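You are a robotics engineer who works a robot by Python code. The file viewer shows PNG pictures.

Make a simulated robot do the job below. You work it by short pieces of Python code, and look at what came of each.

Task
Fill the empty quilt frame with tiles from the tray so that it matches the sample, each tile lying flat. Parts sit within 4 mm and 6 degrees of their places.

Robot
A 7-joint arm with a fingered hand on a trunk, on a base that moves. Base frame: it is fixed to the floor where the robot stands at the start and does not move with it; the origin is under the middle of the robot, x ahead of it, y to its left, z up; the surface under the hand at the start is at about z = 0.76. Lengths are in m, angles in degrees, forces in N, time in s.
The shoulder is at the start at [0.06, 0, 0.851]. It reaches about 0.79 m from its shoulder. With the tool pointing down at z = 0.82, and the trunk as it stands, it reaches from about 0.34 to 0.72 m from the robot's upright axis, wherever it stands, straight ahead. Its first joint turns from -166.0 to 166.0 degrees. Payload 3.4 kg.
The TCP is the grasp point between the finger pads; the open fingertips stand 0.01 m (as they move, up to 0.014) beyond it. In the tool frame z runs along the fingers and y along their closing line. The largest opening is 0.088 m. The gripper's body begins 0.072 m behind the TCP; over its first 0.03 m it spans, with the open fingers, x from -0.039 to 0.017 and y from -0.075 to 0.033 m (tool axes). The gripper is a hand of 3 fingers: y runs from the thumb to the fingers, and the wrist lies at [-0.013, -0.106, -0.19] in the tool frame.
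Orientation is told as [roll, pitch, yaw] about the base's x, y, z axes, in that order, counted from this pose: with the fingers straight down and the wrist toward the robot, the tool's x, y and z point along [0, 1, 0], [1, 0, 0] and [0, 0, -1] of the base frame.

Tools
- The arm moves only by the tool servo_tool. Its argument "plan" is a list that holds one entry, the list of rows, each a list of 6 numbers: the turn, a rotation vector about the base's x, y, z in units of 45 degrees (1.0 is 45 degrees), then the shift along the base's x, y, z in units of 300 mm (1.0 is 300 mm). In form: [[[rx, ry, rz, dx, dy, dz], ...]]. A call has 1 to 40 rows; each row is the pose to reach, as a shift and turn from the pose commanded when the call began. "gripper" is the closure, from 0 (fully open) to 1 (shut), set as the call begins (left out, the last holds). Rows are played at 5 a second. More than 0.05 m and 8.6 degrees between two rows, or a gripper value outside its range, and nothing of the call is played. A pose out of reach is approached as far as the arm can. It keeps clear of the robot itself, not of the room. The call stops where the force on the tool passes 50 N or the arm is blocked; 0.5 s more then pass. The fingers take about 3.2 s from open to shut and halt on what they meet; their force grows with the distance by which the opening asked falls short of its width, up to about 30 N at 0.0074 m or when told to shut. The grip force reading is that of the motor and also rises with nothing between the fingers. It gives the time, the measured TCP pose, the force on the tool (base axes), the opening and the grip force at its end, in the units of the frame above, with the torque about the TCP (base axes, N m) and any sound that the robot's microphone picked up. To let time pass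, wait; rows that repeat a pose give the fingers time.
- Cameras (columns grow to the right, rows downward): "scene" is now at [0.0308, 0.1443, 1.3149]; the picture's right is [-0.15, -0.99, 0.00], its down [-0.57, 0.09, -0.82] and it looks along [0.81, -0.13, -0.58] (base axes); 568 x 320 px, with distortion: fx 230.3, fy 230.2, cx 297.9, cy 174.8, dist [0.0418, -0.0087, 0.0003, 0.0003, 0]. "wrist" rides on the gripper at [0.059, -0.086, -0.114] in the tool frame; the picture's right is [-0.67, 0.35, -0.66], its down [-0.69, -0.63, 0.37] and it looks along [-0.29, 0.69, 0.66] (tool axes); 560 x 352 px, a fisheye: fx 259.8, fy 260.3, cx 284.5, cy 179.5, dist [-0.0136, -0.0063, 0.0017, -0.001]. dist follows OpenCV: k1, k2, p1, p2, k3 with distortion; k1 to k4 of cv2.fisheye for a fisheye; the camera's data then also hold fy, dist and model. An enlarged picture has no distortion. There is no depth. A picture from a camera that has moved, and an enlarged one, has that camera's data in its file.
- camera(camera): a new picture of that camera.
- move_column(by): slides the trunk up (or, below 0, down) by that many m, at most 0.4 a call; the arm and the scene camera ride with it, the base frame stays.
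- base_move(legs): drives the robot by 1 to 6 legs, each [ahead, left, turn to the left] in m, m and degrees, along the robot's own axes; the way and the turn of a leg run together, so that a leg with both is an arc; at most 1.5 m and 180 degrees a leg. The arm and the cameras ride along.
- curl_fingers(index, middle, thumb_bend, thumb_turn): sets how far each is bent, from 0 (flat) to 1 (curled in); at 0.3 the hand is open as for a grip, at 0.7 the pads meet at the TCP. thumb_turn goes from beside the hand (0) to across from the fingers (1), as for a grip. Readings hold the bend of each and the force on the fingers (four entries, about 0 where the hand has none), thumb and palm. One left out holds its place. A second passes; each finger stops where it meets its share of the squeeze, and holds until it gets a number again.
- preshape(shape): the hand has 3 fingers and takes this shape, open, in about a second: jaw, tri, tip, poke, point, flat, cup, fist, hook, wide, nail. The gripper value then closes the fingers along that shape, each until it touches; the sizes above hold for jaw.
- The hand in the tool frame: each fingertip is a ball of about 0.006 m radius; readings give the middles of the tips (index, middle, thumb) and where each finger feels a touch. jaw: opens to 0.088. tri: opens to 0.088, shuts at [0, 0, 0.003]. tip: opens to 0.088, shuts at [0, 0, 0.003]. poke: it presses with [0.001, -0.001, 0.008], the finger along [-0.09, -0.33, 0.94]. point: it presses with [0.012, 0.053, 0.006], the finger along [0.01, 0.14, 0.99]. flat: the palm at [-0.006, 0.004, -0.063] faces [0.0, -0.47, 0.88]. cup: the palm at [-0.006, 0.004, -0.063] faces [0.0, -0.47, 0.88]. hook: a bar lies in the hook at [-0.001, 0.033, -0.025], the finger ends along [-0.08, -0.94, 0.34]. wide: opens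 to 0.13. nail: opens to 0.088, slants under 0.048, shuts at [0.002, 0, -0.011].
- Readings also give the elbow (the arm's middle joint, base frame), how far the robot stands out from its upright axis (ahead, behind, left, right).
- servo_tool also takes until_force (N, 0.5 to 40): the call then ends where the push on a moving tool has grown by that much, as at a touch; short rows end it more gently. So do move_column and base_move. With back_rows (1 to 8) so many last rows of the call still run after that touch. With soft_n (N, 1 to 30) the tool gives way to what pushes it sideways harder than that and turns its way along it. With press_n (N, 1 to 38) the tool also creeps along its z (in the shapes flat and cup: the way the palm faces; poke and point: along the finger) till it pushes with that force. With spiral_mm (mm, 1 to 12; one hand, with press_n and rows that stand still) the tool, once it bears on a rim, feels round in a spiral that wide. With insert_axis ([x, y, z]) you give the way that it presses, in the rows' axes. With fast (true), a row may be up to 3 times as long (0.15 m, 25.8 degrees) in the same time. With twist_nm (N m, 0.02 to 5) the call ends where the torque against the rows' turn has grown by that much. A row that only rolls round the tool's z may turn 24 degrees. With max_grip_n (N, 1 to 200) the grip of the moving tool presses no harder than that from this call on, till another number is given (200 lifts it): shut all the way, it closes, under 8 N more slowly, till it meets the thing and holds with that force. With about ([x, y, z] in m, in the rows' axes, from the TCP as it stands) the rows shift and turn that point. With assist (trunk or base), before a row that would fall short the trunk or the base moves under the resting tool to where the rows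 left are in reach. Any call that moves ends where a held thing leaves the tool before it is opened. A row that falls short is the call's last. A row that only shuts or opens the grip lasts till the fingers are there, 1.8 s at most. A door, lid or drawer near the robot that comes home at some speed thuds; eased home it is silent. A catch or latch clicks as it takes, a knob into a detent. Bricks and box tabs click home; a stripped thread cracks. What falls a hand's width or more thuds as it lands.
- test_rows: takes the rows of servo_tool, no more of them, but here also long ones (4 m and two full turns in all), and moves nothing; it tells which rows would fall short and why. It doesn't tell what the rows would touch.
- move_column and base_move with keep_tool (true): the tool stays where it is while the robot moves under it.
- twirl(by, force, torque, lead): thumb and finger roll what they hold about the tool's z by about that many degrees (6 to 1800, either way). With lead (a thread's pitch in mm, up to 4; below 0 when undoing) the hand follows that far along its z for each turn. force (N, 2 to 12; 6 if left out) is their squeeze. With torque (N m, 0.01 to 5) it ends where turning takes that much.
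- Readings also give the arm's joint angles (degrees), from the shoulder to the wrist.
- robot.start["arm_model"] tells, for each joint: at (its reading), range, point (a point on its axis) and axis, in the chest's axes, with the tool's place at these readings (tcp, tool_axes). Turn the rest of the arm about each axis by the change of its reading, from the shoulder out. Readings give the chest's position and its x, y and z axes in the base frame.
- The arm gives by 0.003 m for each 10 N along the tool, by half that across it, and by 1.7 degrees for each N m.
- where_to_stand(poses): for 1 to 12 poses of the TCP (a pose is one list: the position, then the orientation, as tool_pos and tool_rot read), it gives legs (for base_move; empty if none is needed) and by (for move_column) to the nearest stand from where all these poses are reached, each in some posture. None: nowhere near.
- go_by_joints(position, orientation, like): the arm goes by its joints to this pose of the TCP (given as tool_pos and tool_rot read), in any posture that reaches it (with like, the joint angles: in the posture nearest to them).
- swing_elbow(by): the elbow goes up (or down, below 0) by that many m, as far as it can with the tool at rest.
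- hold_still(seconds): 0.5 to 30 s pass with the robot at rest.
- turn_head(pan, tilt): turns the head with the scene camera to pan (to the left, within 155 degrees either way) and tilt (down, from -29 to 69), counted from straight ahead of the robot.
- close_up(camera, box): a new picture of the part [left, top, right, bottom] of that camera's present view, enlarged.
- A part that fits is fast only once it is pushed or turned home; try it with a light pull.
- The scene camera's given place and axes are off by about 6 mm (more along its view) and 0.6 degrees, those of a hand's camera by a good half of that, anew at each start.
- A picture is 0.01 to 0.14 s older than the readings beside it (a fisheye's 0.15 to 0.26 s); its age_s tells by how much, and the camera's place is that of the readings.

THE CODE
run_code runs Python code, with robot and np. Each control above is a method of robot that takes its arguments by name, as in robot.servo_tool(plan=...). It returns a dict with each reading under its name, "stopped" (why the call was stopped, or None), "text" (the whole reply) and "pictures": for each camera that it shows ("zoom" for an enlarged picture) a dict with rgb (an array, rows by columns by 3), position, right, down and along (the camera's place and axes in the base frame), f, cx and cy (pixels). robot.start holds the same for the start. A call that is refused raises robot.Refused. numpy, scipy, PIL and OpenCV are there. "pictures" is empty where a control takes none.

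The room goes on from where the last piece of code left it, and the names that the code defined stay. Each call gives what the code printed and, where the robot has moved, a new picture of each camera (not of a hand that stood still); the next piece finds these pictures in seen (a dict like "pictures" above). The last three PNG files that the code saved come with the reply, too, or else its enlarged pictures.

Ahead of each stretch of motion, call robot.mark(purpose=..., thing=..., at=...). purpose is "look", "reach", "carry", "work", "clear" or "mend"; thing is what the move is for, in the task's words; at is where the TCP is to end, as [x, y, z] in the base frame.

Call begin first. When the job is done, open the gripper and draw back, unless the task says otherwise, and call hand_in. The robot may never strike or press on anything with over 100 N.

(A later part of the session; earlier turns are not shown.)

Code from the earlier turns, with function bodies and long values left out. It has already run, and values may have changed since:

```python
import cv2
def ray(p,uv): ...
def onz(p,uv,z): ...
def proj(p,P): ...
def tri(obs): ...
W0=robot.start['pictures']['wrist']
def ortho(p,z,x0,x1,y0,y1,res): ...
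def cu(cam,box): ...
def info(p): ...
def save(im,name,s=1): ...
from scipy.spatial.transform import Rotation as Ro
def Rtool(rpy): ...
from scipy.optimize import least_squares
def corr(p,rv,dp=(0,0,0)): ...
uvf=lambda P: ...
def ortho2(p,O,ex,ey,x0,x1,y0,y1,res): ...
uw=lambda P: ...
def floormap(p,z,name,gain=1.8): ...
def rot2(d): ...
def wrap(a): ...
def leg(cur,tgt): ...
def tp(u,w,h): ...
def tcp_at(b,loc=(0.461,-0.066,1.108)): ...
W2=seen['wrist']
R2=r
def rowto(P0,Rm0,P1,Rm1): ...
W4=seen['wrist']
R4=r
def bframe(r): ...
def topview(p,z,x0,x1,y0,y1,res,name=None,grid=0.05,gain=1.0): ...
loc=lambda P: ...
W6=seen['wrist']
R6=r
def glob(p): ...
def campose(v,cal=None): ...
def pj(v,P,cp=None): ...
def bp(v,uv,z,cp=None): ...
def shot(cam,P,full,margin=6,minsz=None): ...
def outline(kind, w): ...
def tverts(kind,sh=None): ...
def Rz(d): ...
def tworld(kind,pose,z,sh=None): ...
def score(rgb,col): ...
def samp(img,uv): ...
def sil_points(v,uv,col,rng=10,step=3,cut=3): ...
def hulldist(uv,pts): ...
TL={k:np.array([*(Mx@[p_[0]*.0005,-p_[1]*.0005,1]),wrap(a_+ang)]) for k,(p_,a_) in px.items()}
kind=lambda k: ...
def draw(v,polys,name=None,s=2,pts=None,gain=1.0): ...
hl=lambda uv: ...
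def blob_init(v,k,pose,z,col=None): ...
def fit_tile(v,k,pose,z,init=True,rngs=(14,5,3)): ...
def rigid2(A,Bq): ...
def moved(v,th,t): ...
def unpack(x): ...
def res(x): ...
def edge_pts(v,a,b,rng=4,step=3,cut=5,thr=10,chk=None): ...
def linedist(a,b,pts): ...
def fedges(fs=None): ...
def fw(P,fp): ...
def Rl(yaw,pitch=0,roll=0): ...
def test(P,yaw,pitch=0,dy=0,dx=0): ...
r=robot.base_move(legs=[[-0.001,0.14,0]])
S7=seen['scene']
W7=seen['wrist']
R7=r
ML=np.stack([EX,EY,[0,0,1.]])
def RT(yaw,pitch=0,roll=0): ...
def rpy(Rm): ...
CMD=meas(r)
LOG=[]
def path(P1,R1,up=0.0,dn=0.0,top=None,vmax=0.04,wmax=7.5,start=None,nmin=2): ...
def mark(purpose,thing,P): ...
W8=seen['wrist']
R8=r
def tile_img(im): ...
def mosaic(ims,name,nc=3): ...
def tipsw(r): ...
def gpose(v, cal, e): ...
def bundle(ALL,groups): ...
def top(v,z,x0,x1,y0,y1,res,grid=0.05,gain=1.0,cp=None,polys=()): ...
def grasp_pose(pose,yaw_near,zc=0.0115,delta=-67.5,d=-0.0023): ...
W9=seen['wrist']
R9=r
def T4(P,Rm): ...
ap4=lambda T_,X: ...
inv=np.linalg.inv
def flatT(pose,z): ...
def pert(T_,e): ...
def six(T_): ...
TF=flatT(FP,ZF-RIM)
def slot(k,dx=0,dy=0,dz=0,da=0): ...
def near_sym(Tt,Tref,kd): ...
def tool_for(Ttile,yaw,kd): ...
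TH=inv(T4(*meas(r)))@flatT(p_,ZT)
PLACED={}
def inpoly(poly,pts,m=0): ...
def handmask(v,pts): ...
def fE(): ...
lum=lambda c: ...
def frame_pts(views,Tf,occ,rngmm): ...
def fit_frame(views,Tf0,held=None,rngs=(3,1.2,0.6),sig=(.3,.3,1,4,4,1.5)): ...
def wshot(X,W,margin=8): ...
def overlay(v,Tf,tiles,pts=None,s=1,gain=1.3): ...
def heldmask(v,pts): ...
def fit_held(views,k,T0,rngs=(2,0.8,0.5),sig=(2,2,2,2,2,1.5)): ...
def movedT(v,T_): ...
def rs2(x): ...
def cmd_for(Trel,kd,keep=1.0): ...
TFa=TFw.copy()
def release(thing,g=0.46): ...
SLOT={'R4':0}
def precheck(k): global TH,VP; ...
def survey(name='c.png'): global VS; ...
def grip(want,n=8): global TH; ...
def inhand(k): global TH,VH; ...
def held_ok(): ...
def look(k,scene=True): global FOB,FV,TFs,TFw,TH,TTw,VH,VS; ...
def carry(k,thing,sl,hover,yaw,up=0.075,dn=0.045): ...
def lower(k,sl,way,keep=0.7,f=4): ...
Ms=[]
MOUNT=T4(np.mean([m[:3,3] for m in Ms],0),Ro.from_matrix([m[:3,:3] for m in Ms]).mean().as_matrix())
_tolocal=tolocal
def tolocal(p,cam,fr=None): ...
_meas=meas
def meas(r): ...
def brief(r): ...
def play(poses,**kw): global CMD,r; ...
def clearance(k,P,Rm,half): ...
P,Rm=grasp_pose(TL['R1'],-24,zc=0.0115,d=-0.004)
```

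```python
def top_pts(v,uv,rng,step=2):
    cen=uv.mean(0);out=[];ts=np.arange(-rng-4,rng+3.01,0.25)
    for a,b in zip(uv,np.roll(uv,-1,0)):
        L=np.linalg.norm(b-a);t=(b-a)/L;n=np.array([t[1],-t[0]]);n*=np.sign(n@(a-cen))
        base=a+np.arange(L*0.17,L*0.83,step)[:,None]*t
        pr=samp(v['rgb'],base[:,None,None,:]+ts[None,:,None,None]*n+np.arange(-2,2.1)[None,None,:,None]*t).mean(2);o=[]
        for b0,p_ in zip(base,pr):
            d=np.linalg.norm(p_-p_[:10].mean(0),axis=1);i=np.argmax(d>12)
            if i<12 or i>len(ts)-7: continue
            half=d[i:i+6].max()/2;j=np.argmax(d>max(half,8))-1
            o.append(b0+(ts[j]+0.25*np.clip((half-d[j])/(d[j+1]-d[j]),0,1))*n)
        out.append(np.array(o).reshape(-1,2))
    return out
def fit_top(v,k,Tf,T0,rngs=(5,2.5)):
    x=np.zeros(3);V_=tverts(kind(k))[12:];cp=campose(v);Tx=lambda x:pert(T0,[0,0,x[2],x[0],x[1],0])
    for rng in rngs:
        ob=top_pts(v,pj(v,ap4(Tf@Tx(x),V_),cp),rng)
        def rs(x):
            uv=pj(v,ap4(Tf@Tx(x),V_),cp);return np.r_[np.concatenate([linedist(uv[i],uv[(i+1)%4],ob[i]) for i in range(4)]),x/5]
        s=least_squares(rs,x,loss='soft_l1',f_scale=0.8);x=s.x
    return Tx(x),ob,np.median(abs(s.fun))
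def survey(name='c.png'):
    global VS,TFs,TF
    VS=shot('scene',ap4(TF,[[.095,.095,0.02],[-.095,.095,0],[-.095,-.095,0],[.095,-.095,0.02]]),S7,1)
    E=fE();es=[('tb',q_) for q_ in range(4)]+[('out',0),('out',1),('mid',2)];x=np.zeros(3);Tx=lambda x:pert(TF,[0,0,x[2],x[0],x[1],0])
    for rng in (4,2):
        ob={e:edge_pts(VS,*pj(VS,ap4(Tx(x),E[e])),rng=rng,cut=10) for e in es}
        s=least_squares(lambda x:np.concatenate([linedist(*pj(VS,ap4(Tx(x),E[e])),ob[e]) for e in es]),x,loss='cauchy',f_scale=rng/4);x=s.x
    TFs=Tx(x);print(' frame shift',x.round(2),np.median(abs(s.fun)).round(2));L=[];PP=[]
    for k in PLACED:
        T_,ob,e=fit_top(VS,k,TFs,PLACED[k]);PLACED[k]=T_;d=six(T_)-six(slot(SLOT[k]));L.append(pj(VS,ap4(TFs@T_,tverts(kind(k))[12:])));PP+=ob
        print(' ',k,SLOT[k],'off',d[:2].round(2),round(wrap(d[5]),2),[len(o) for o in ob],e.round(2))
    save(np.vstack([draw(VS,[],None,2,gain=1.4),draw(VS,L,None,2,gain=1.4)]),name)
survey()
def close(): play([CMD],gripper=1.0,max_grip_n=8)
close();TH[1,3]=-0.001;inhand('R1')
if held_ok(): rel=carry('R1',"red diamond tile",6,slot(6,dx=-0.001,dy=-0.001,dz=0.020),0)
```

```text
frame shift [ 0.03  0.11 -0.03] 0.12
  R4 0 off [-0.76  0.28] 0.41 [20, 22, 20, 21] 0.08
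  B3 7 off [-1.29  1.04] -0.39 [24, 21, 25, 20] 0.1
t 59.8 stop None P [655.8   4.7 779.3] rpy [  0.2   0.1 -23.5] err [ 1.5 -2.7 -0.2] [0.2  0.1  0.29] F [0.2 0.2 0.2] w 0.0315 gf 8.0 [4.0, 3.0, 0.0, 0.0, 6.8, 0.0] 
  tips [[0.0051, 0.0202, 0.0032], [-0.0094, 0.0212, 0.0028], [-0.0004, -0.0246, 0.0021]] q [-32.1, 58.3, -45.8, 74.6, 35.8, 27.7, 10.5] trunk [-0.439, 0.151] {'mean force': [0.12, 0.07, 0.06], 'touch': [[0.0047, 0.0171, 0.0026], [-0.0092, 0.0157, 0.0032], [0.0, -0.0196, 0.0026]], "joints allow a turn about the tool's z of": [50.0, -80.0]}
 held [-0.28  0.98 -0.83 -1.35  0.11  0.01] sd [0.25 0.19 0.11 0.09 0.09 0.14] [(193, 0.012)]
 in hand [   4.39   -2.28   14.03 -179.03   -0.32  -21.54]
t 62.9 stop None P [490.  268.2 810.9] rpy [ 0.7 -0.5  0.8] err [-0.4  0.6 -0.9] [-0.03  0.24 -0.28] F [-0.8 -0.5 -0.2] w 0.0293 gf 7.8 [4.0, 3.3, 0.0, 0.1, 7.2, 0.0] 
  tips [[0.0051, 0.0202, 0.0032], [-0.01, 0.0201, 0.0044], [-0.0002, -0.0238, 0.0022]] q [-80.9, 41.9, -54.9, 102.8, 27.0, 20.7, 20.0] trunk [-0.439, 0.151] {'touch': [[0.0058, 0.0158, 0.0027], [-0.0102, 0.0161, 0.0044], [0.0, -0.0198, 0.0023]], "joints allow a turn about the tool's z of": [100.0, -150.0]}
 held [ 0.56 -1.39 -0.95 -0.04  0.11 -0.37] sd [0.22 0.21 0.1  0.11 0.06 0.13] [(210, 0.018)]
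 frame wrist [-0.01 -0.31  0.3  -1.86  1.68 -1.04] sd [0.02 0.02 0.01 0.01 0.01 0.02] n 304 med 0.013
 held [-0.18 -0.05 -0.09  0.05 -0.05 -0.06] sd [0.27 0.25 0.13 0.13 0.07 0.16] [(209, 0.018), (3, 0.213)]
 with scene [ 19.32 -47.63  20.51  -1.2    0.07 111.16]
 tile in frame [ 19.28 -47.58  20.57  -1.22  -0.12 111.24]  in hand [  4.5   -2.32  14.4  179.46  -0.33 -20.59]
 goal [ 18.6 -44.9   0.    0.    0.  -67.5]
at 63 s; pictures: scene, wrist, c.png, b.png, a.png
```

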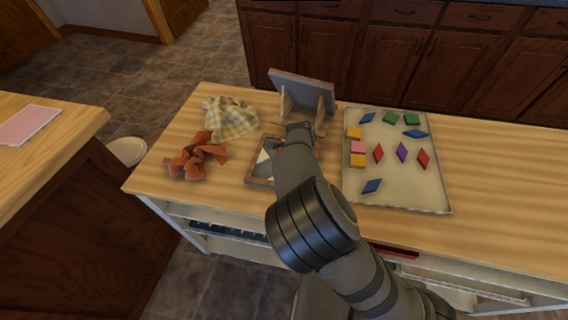

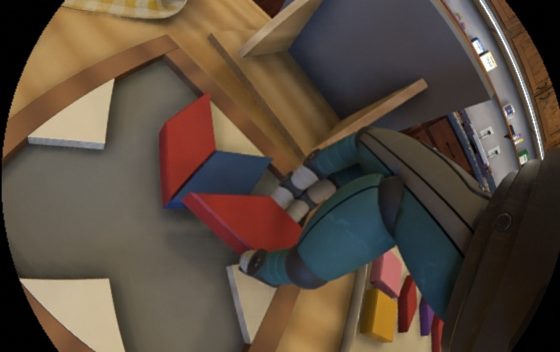

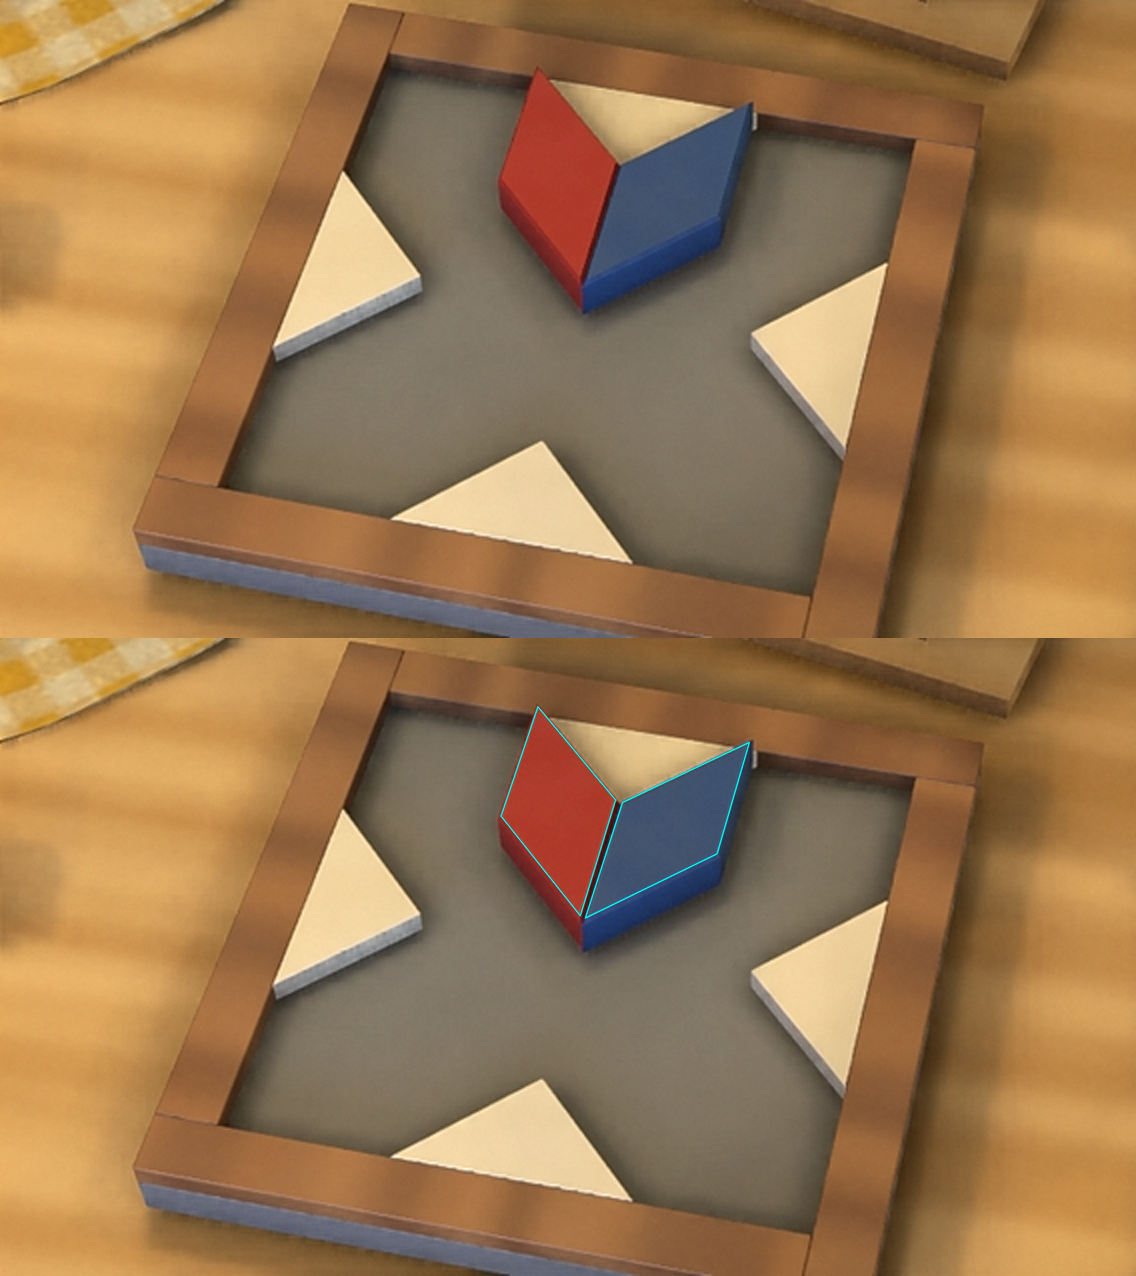

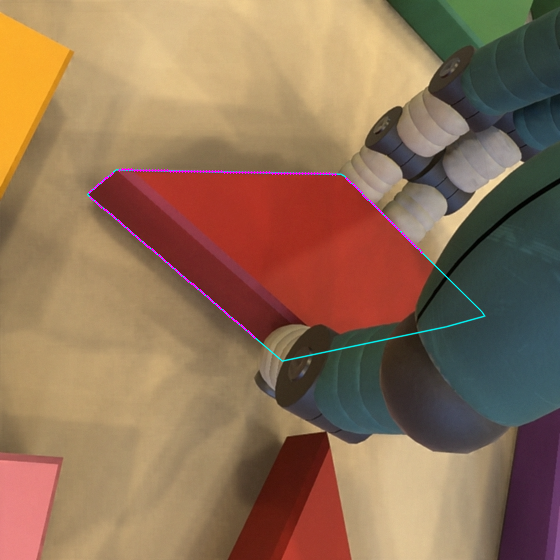

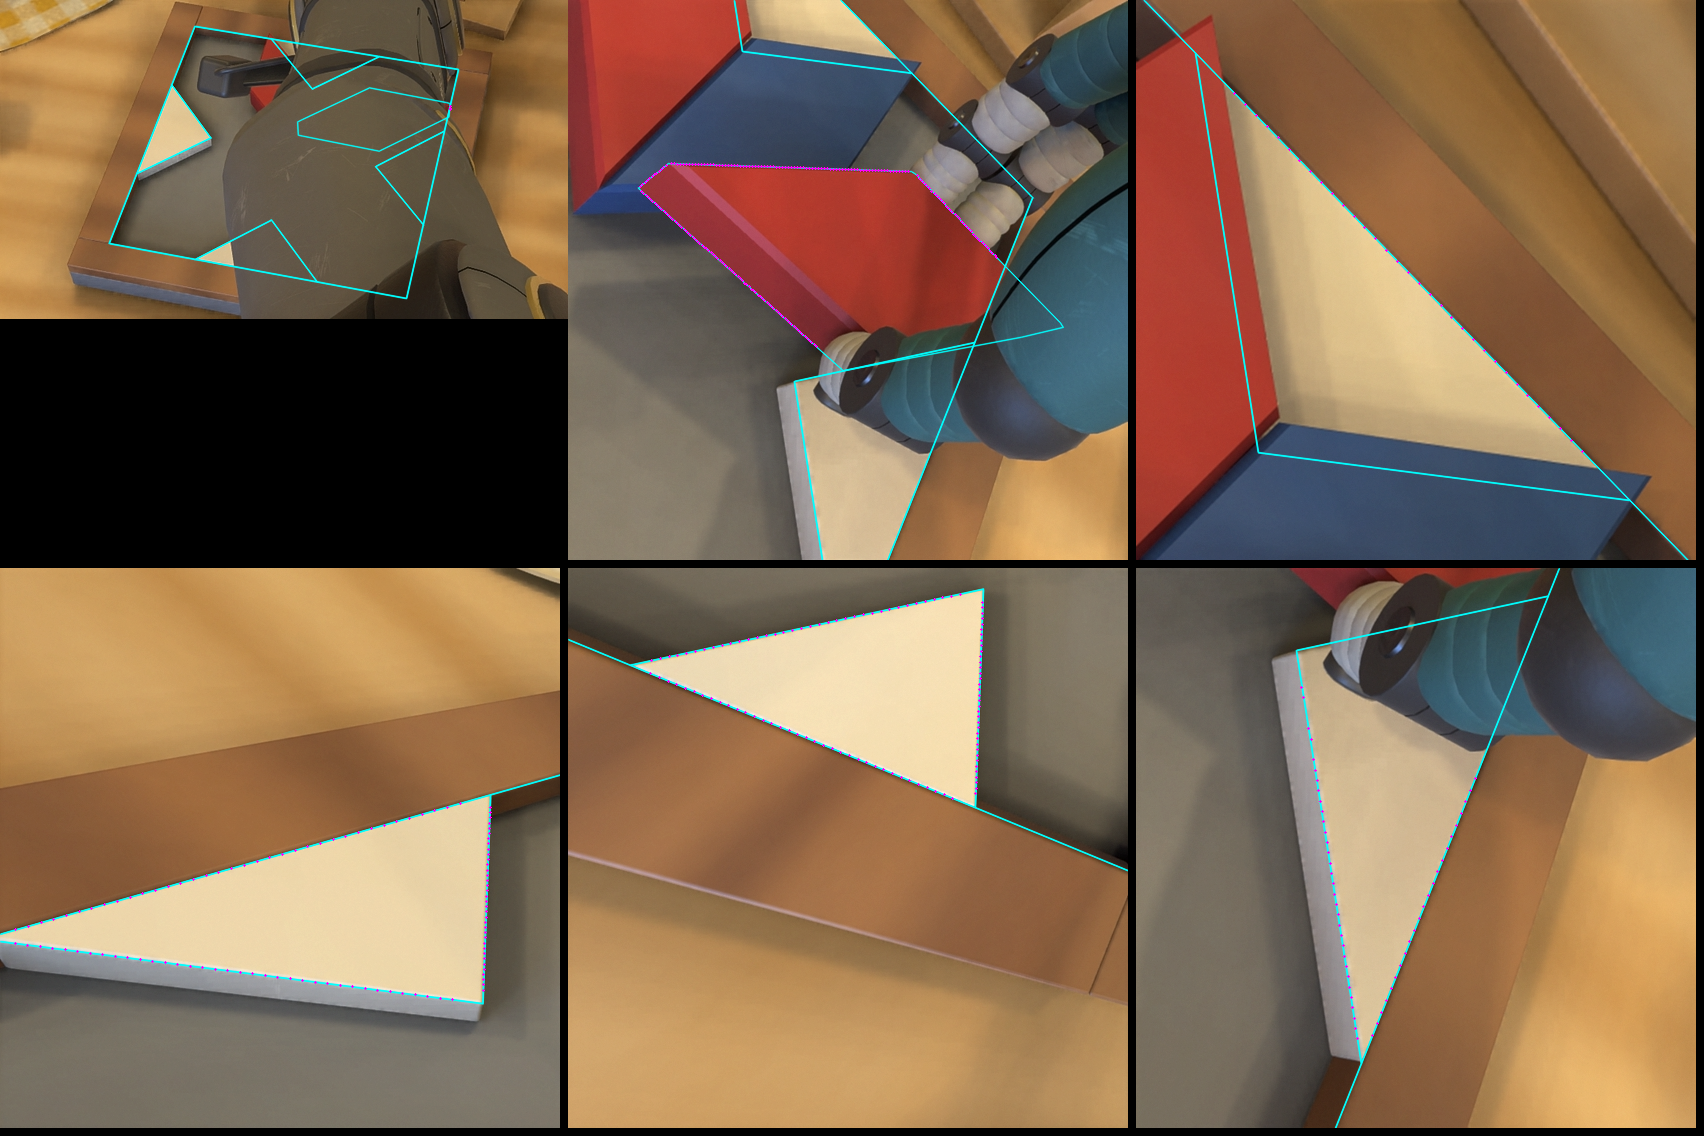

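```python
rel=lower('R1',6,[(0.4,-0.2,17.5,0),(0.4,-0.2,13,0),(0.4,-0.2,8,0),(0.4,-0.2,3,0),(0.2,-0.3,0.3,0)])
```

```text
t 64.4 stop None P [491.2 270.4 791.6] rpy [0.5 0.4 2.3] err [0.9 0.3 0. ] [ 0.32  0.04 -0.04] F [ 0.4 -0.1 -0.3] w 0.0293 gf 7.8 [3.8, 3.3, 0.0, 0.0, 7.3, 0.1] 
  tips [[0.0051, 0.0202, 0.0032], [-0.01, 0.0201, 0.0044], [-0.0002, -0.0238, 0.0022]] q [-77.5, 43.1, -50.6, 102.0, 27.9, 18.9, 17.8] trunk [-0.439, 0.151] {'touch': [[0.0048, 0.0154, 0.0021], [-0.0093, 0.0157, 0.0042], [-0.0002, -0.0203, 0.0025]], "joints allow a turn about the tool's z of": [100.0, -140.0]}
 held [ 0.22  0.56  0.14 -0.21  0.13  0.24] sd [0.22 0.22 0.1  0.11 0.06 0.14] [(201, 0.01)]
 frame wrist [-0.28 -0.24 -0.06 -1.76  1.15 -1.68] sd [0.02 0.02 0.01 0.01 0.01 0.01] n 303 med 0.013
 held [ 0.01  0.01  0.01 -0.    0.    0.  ] sd [0.26 0.26 0.12 0.13 0.08 0.17] [(200, 0.012)]
 with scene [ 18.77 -44.41   0.99   0.26  -0.66 113.01]
 tile in frame [ 18.77 -44.41   0.99   0.26  -0.65 113.  ]  in hand [  4.64  -2.53  14.16 179.9    0.09 -20.73]
 goal [ 18.6 -44.9   0.    0.    0.  -67.5]
at 64 s; pictures: scene, wrist, a.png
```

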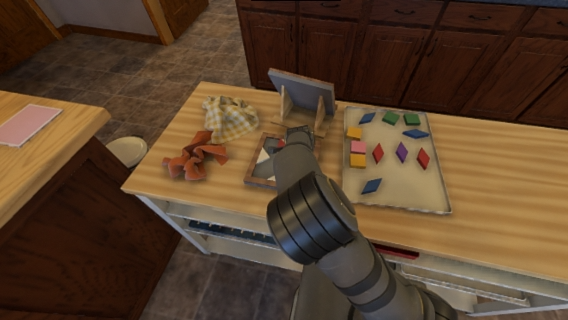

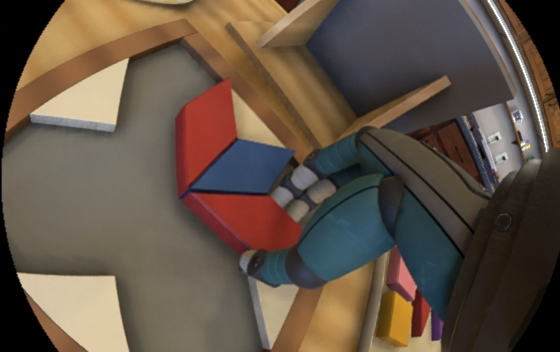

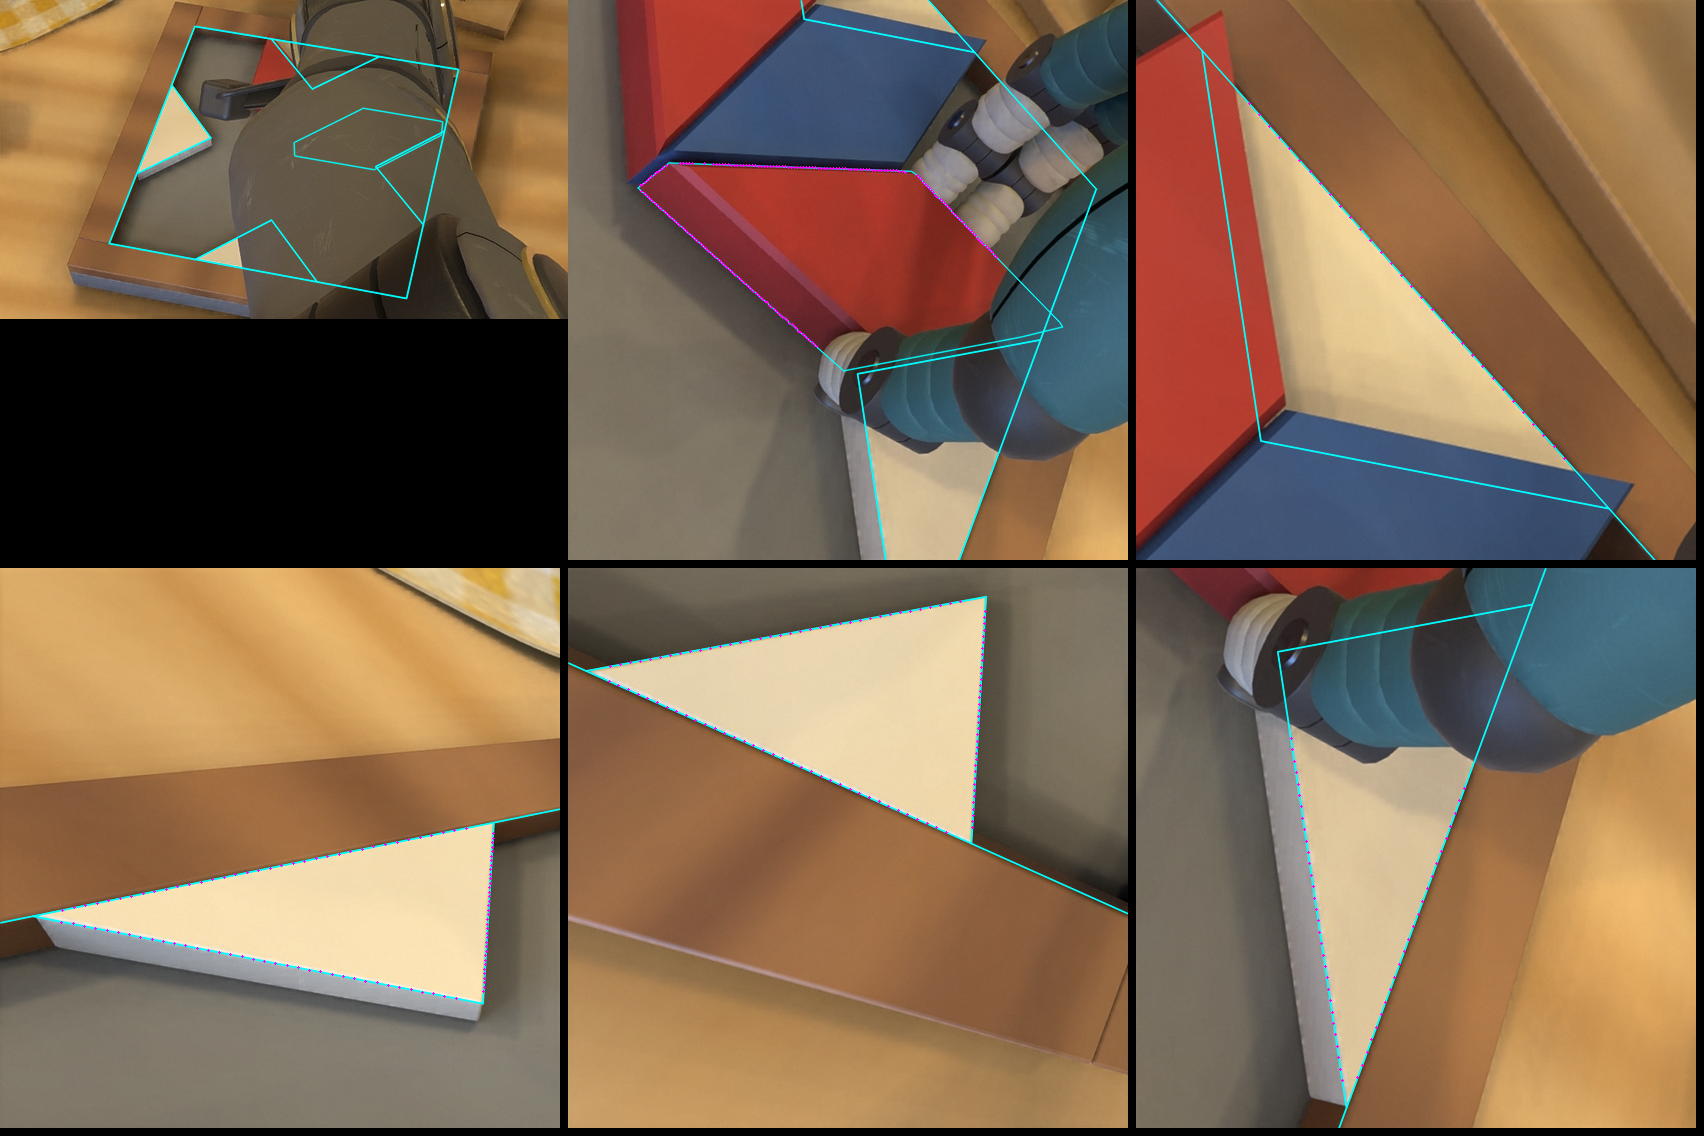

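```python
_look=look
def look(k): return _look(k,scene=False)
TFa=flatT([*( (TFa[:2,3]+2*TFw[:2,3])/3),0.15],(TFa[2,3]+2*TFw[2,3])/3)
def chk(poses):
    t=robot.test_rows(plan=[[rowto(ML.T@CMD[0],ML.T@CMD[1],ML.T@P,ML.T@Rm) for P,Rm in poses]]);s=t['text'].split('\n')[0];print(s);return s.startswith('every row')
def reach(k,thing,yaw,zc=0.0115,d=-0.004,**kw):
    P,Rm=grasp_pose(TL[k],yaw,zc=zc,d=d);P=P+[-0.0006,0.0007,0.0004];clearance(k,P,Rm,0.030)
    pp=path(P,Rm,up=0.07,dn=0.08)
    if chk(pp):
        mark("reach",thing,P);play(pp,**kw);precheck(k)
release("red diamond tile");PLACED['R1']=slot(6);SLOT['R1']=6
reach('B2',"blue diamond tile",-18,zc=0.012);survey()
```

```text
t 66.0 stop None P [491.1 270.5 791.8] rpy [0.5 0.4 2.3] err [0.8 0.3 0.2] [ 0.32  0.04 -0.04] F [ 0.4 -0.4  0. ] w 0.0476 gf 0.1 [0.1, 0.0, 0.0, 0.0, 0.0, 0.0] 
  tips [[0.0054, 0.0284, 0.0026], [-0.0092, 0.0297, 0.0027], [0.0004, -0.0296, 0.003]] q [-77.5, 43.0, -50.7, 102.1, 27.9, 18.9, 17.8] trunk [-0.439, 0.151] {'mean force': [-0.24, 0.09, -0.14], "joints allow a turn about the tool's z of": [100.0, -140.0]}
[[('B2', 4.7), ('G1', 18.4)], [('B2', 4.7), ('G1', 25.6)], [('B2', 6.8), ('R3', 37.5)], [('B2', 10.3), ('R3', 35.2)]]
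every row is in reach
t 70.2 stop None P [ 699.5 -126.9  781. ] rpy [  0.1   0.  -18.4] err [ 2.3 -0.1  0.6] [0.1 0.  0. ] F [ 0.3  0.2 -0.5] w 0.0487 gf 0.0 [0.1, 0.0, 0.0, 0.0, 0.0, 0.0] 
  tips [[0.0054, 0.0284, 0.0026], [-0.0092, 0.0297, 0.0027], [0.0004, -0.0296, 0.003]] q [-4.1, 66.3, -35.0, 50.1, 39.3, 34.7, -8.7] trunk [-0.439, 0.151] {"joints allow a turn about the tool's z of": [30.0, -40.0]}
 seen [-1.61  1.37  0.2  -0.28] med 0.06 193 in hand [  4.32  -1.67  15.68 180.     0.   -22.7 ]
 frame shift [ 0.01  0.05 -0.02] 0.13
  R4 0 off [-0.83  0.27] 0.48 [20, 22, 20, 21] 0.06
  B3 7 off [-1.38  1.04] -0.33 [24, 21, 25, 20] 0.05
  R1 6 off [-0.47  0.27] 0.89 [26, 25, 26, 24] 0.19
at 70 s; pictures: scene, wrist, b.png, c.png
```

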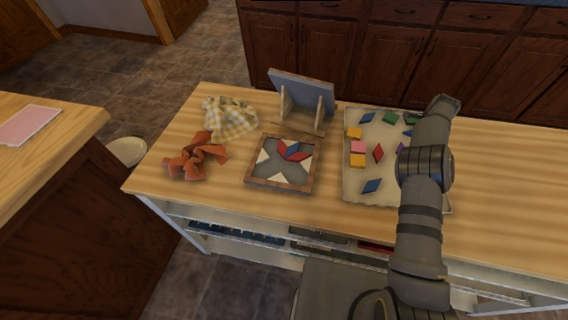

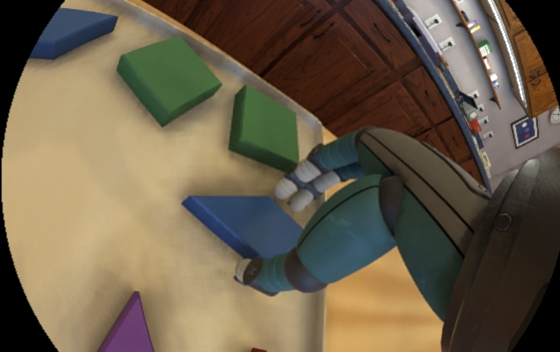

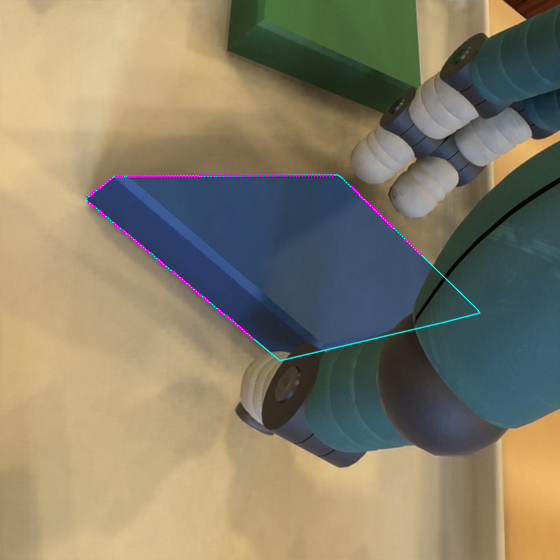

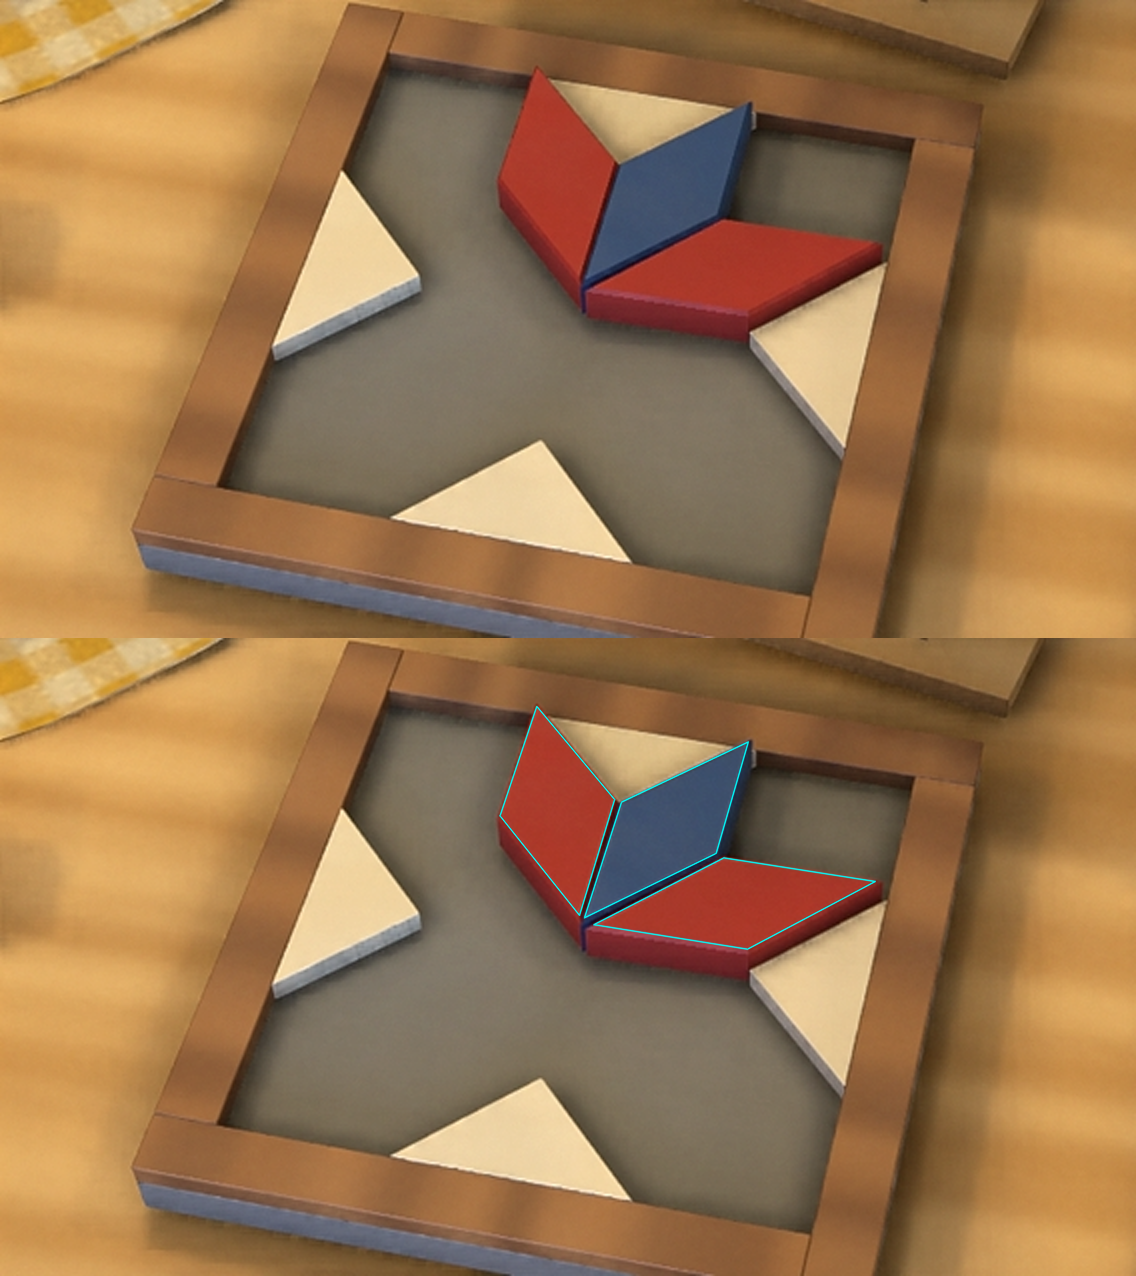

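```python
VG=tolocal(cu('wrist',[110,20,330,180]),'wrist')
def carry(k,thing,sl,hover,yaw,up=0.075,dn=0.045):
    P,Rm=tool_for(TFa@hover,yaw,kind(k))
    st=(CMD[0]+[0,0,0.003],CMD[1]);pp=[st]+path(P,Rm,up=up,dn=dn,start=st)
    if not chk(pp): return
    mark("carry",thing,tool_for(TFa@slot(sl),yaw,kind(k))[0]);play(pp)
    rel=look(k);print(' goal',six(slot(sl)));return rel
close();inhand('B2')
if held_ok(): rel=carry('B2',"blue diamond tile",5,slot(5,dx=-0.003,dy=0.001,dz=0.020),-45)
```

```text
t 71.6 stop None P [ 699.3 -126.9  781.1] rpy [  0.1   0.  -18.4] err [ 2.1 -0.1  0.7] [0.1 0.  0. ] F [-0.5  0.2 -0.5] w 0.0325 gf 8.4 [4.7, 1.8, 0.1, 0.1, 6.7, 0.0] 
  tips [[0.0046, 0.0215, 0.004], [-0.0092, 0.0216, 0.0027], [0.0005, -0.0231, 0.0013]] q [-4.1, 66.3, -35.0, 50.1, 39.3, 34.8, -8.6] trunk [-0.439, 0.151] {'mean force': [-0.09, 0.0, 0.26], 'touch': [[0.0041, 0.0172, 0.0026], [-0.0086, 0.0178, 0.0032], [-0.0004, -0.0185, 0.0042]], "joints allow a turn about the tool's z of": [30.0, -40.0]}
 held [-0.49 -0.61  0.37 -0.56 -1.38 -0.63] sd [0.27 0.21 0.1  0.1  0.1  0.16] [(189, 0.011)]
 in hand [  2.84  -1.77  16.31 179.43  -0.53 -23.07]
every row is in reach
t 75.7 stop None P [448.8 270.3 812.7] rpy [  0.3   0.8 -45.5] err [ 1.7 -1.1 -0.4] [ 0.03  0.07 -0.08] F [-0.2 -0.6 -0.4] w 0.0304 gf 8.6 [4.9, 2.1, 0.0, 0.0, 6.5, 0.1] 
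  tips [[0.0052, 0.0196, 0.0043], [-0.0087, 0.0204, 0.002], [-0.0006, -0.0226, 0.0028]] q [-94.2, 64.7, -73.6, 89.3, 28.3, 59.0, 71.5] trunk [-0.439, 0.151] {'touch': [[0.0048, 0.0172, 0.0031], [-0.0086, 0.0166, 0.0031], [0.0005, -0.0187, 0.0043]], "joints allow a turn about the tool's z of": [70.0, -230.0]}
 held [-1.1   0.57  0.15 -0.29  0.06 -0.38] sd [0.27 0.2  0.1  0.07 0.12 0.16] [(192, 0.016)]
 frame wrist [ 0.11 -0.02 -0.07  0.84 -0.08  0.58] sd [0.04 0.02 0.01 0.01 0.01 0.02] n 240 med 0.02
 tile in frame [-22.67 -43.74  19.13   0.08   1.35  67.72]  in hand [  2.66  -2.01  16.69 179.54  -1.77 -23.2 ]
 goal [ -18.6  -44.9    0.     0.     0.  -112.5]
at 76 s; pictures: scene, wrist, b.png, a.png
```

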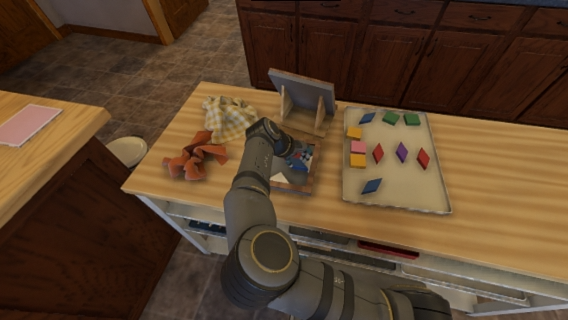

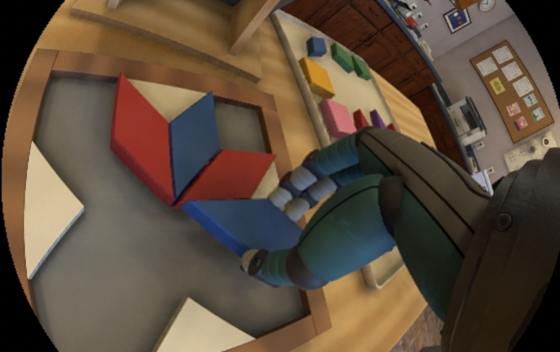

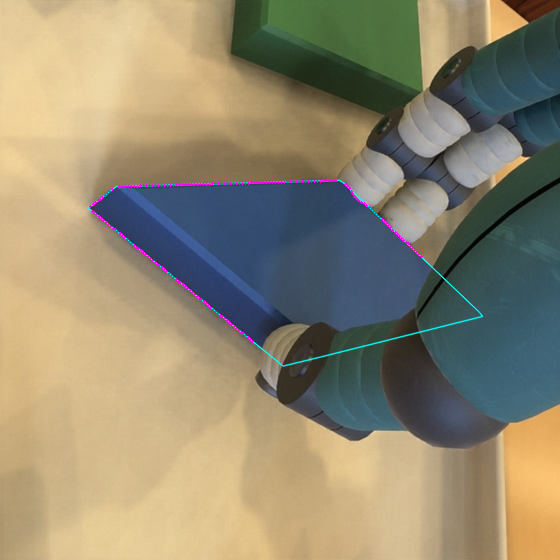

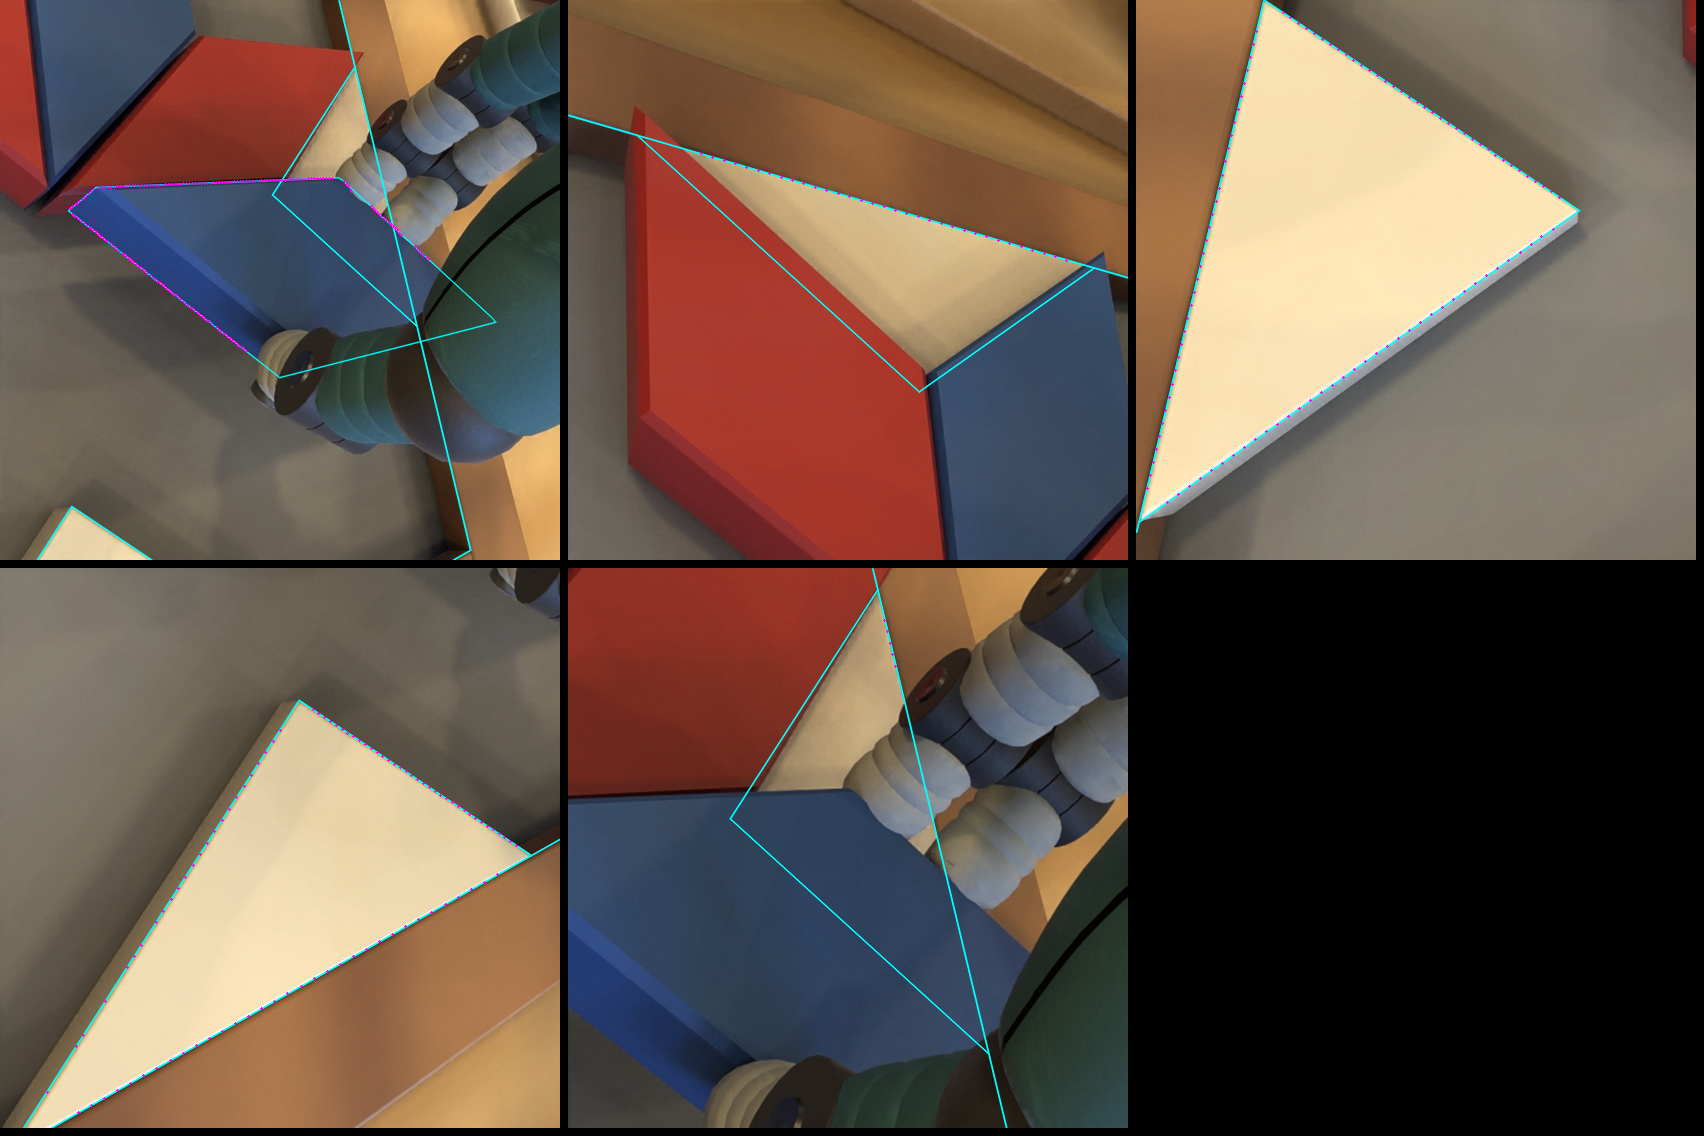

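```python
rel=lower('B2',5,[(-2.8,0.6,15),(-2.3,0.5,9),(-2,0.4,4),(-0.6,-0.3,0.3)])
```

```text
t 77.2 stop None P [451.1 268.9 794.8] rpy [  1.9   0.9 -45.9] err [ 0.7 -0.7  0.7] [ 0.36 -0.29 -0.28] F [ 0.1  0.2 -0.9] w 0.0304 gf 7.8 [4.9, 2.1, 0.1, 0.0, 6.6, 0.1] 
  tips [[0.0052, 0.0196, 0.0043], [-0.0087, 0.0204, 0.002], [0.0, -0.0241, 0.0027]] q [-93.8, 65.9, -72.0, 90.9, 29.9, 55.6, 72.7] trunk [-0.439, 0.151] {'touch': [[0.0044, 0.0172, 0.0043], [-0.0087, 0.0166, 0.0031], [0.0004, -0.0183, 0.0035]], "joints allow a turn about the tool's z of": [80.0, -70.0]}
 held [-0.27 -0.27 -0.09  0.06  0.04 -0.01] sd [0.29 0.21 0.11 0.07 0.12 0.17] [(193, 0.014)]
 frame wrist [ 0.01  0.25  0.2   0.51  0.14 -0.1 ] sd [0.04 0.02 0.01 0.02 0.01 0.03] n 184 med 0.016
 tile in frame [-19.02 -45.29   0.8   -0.56  -0.06  67.14]  in hand [  2.74  -2.    16.7  179.19  -1.91 -23.12]
 goal [ -18.6  -44.9    0.     0.     0.  -112.5]
at 77 s; pictures: scene, wrist, a.png
```

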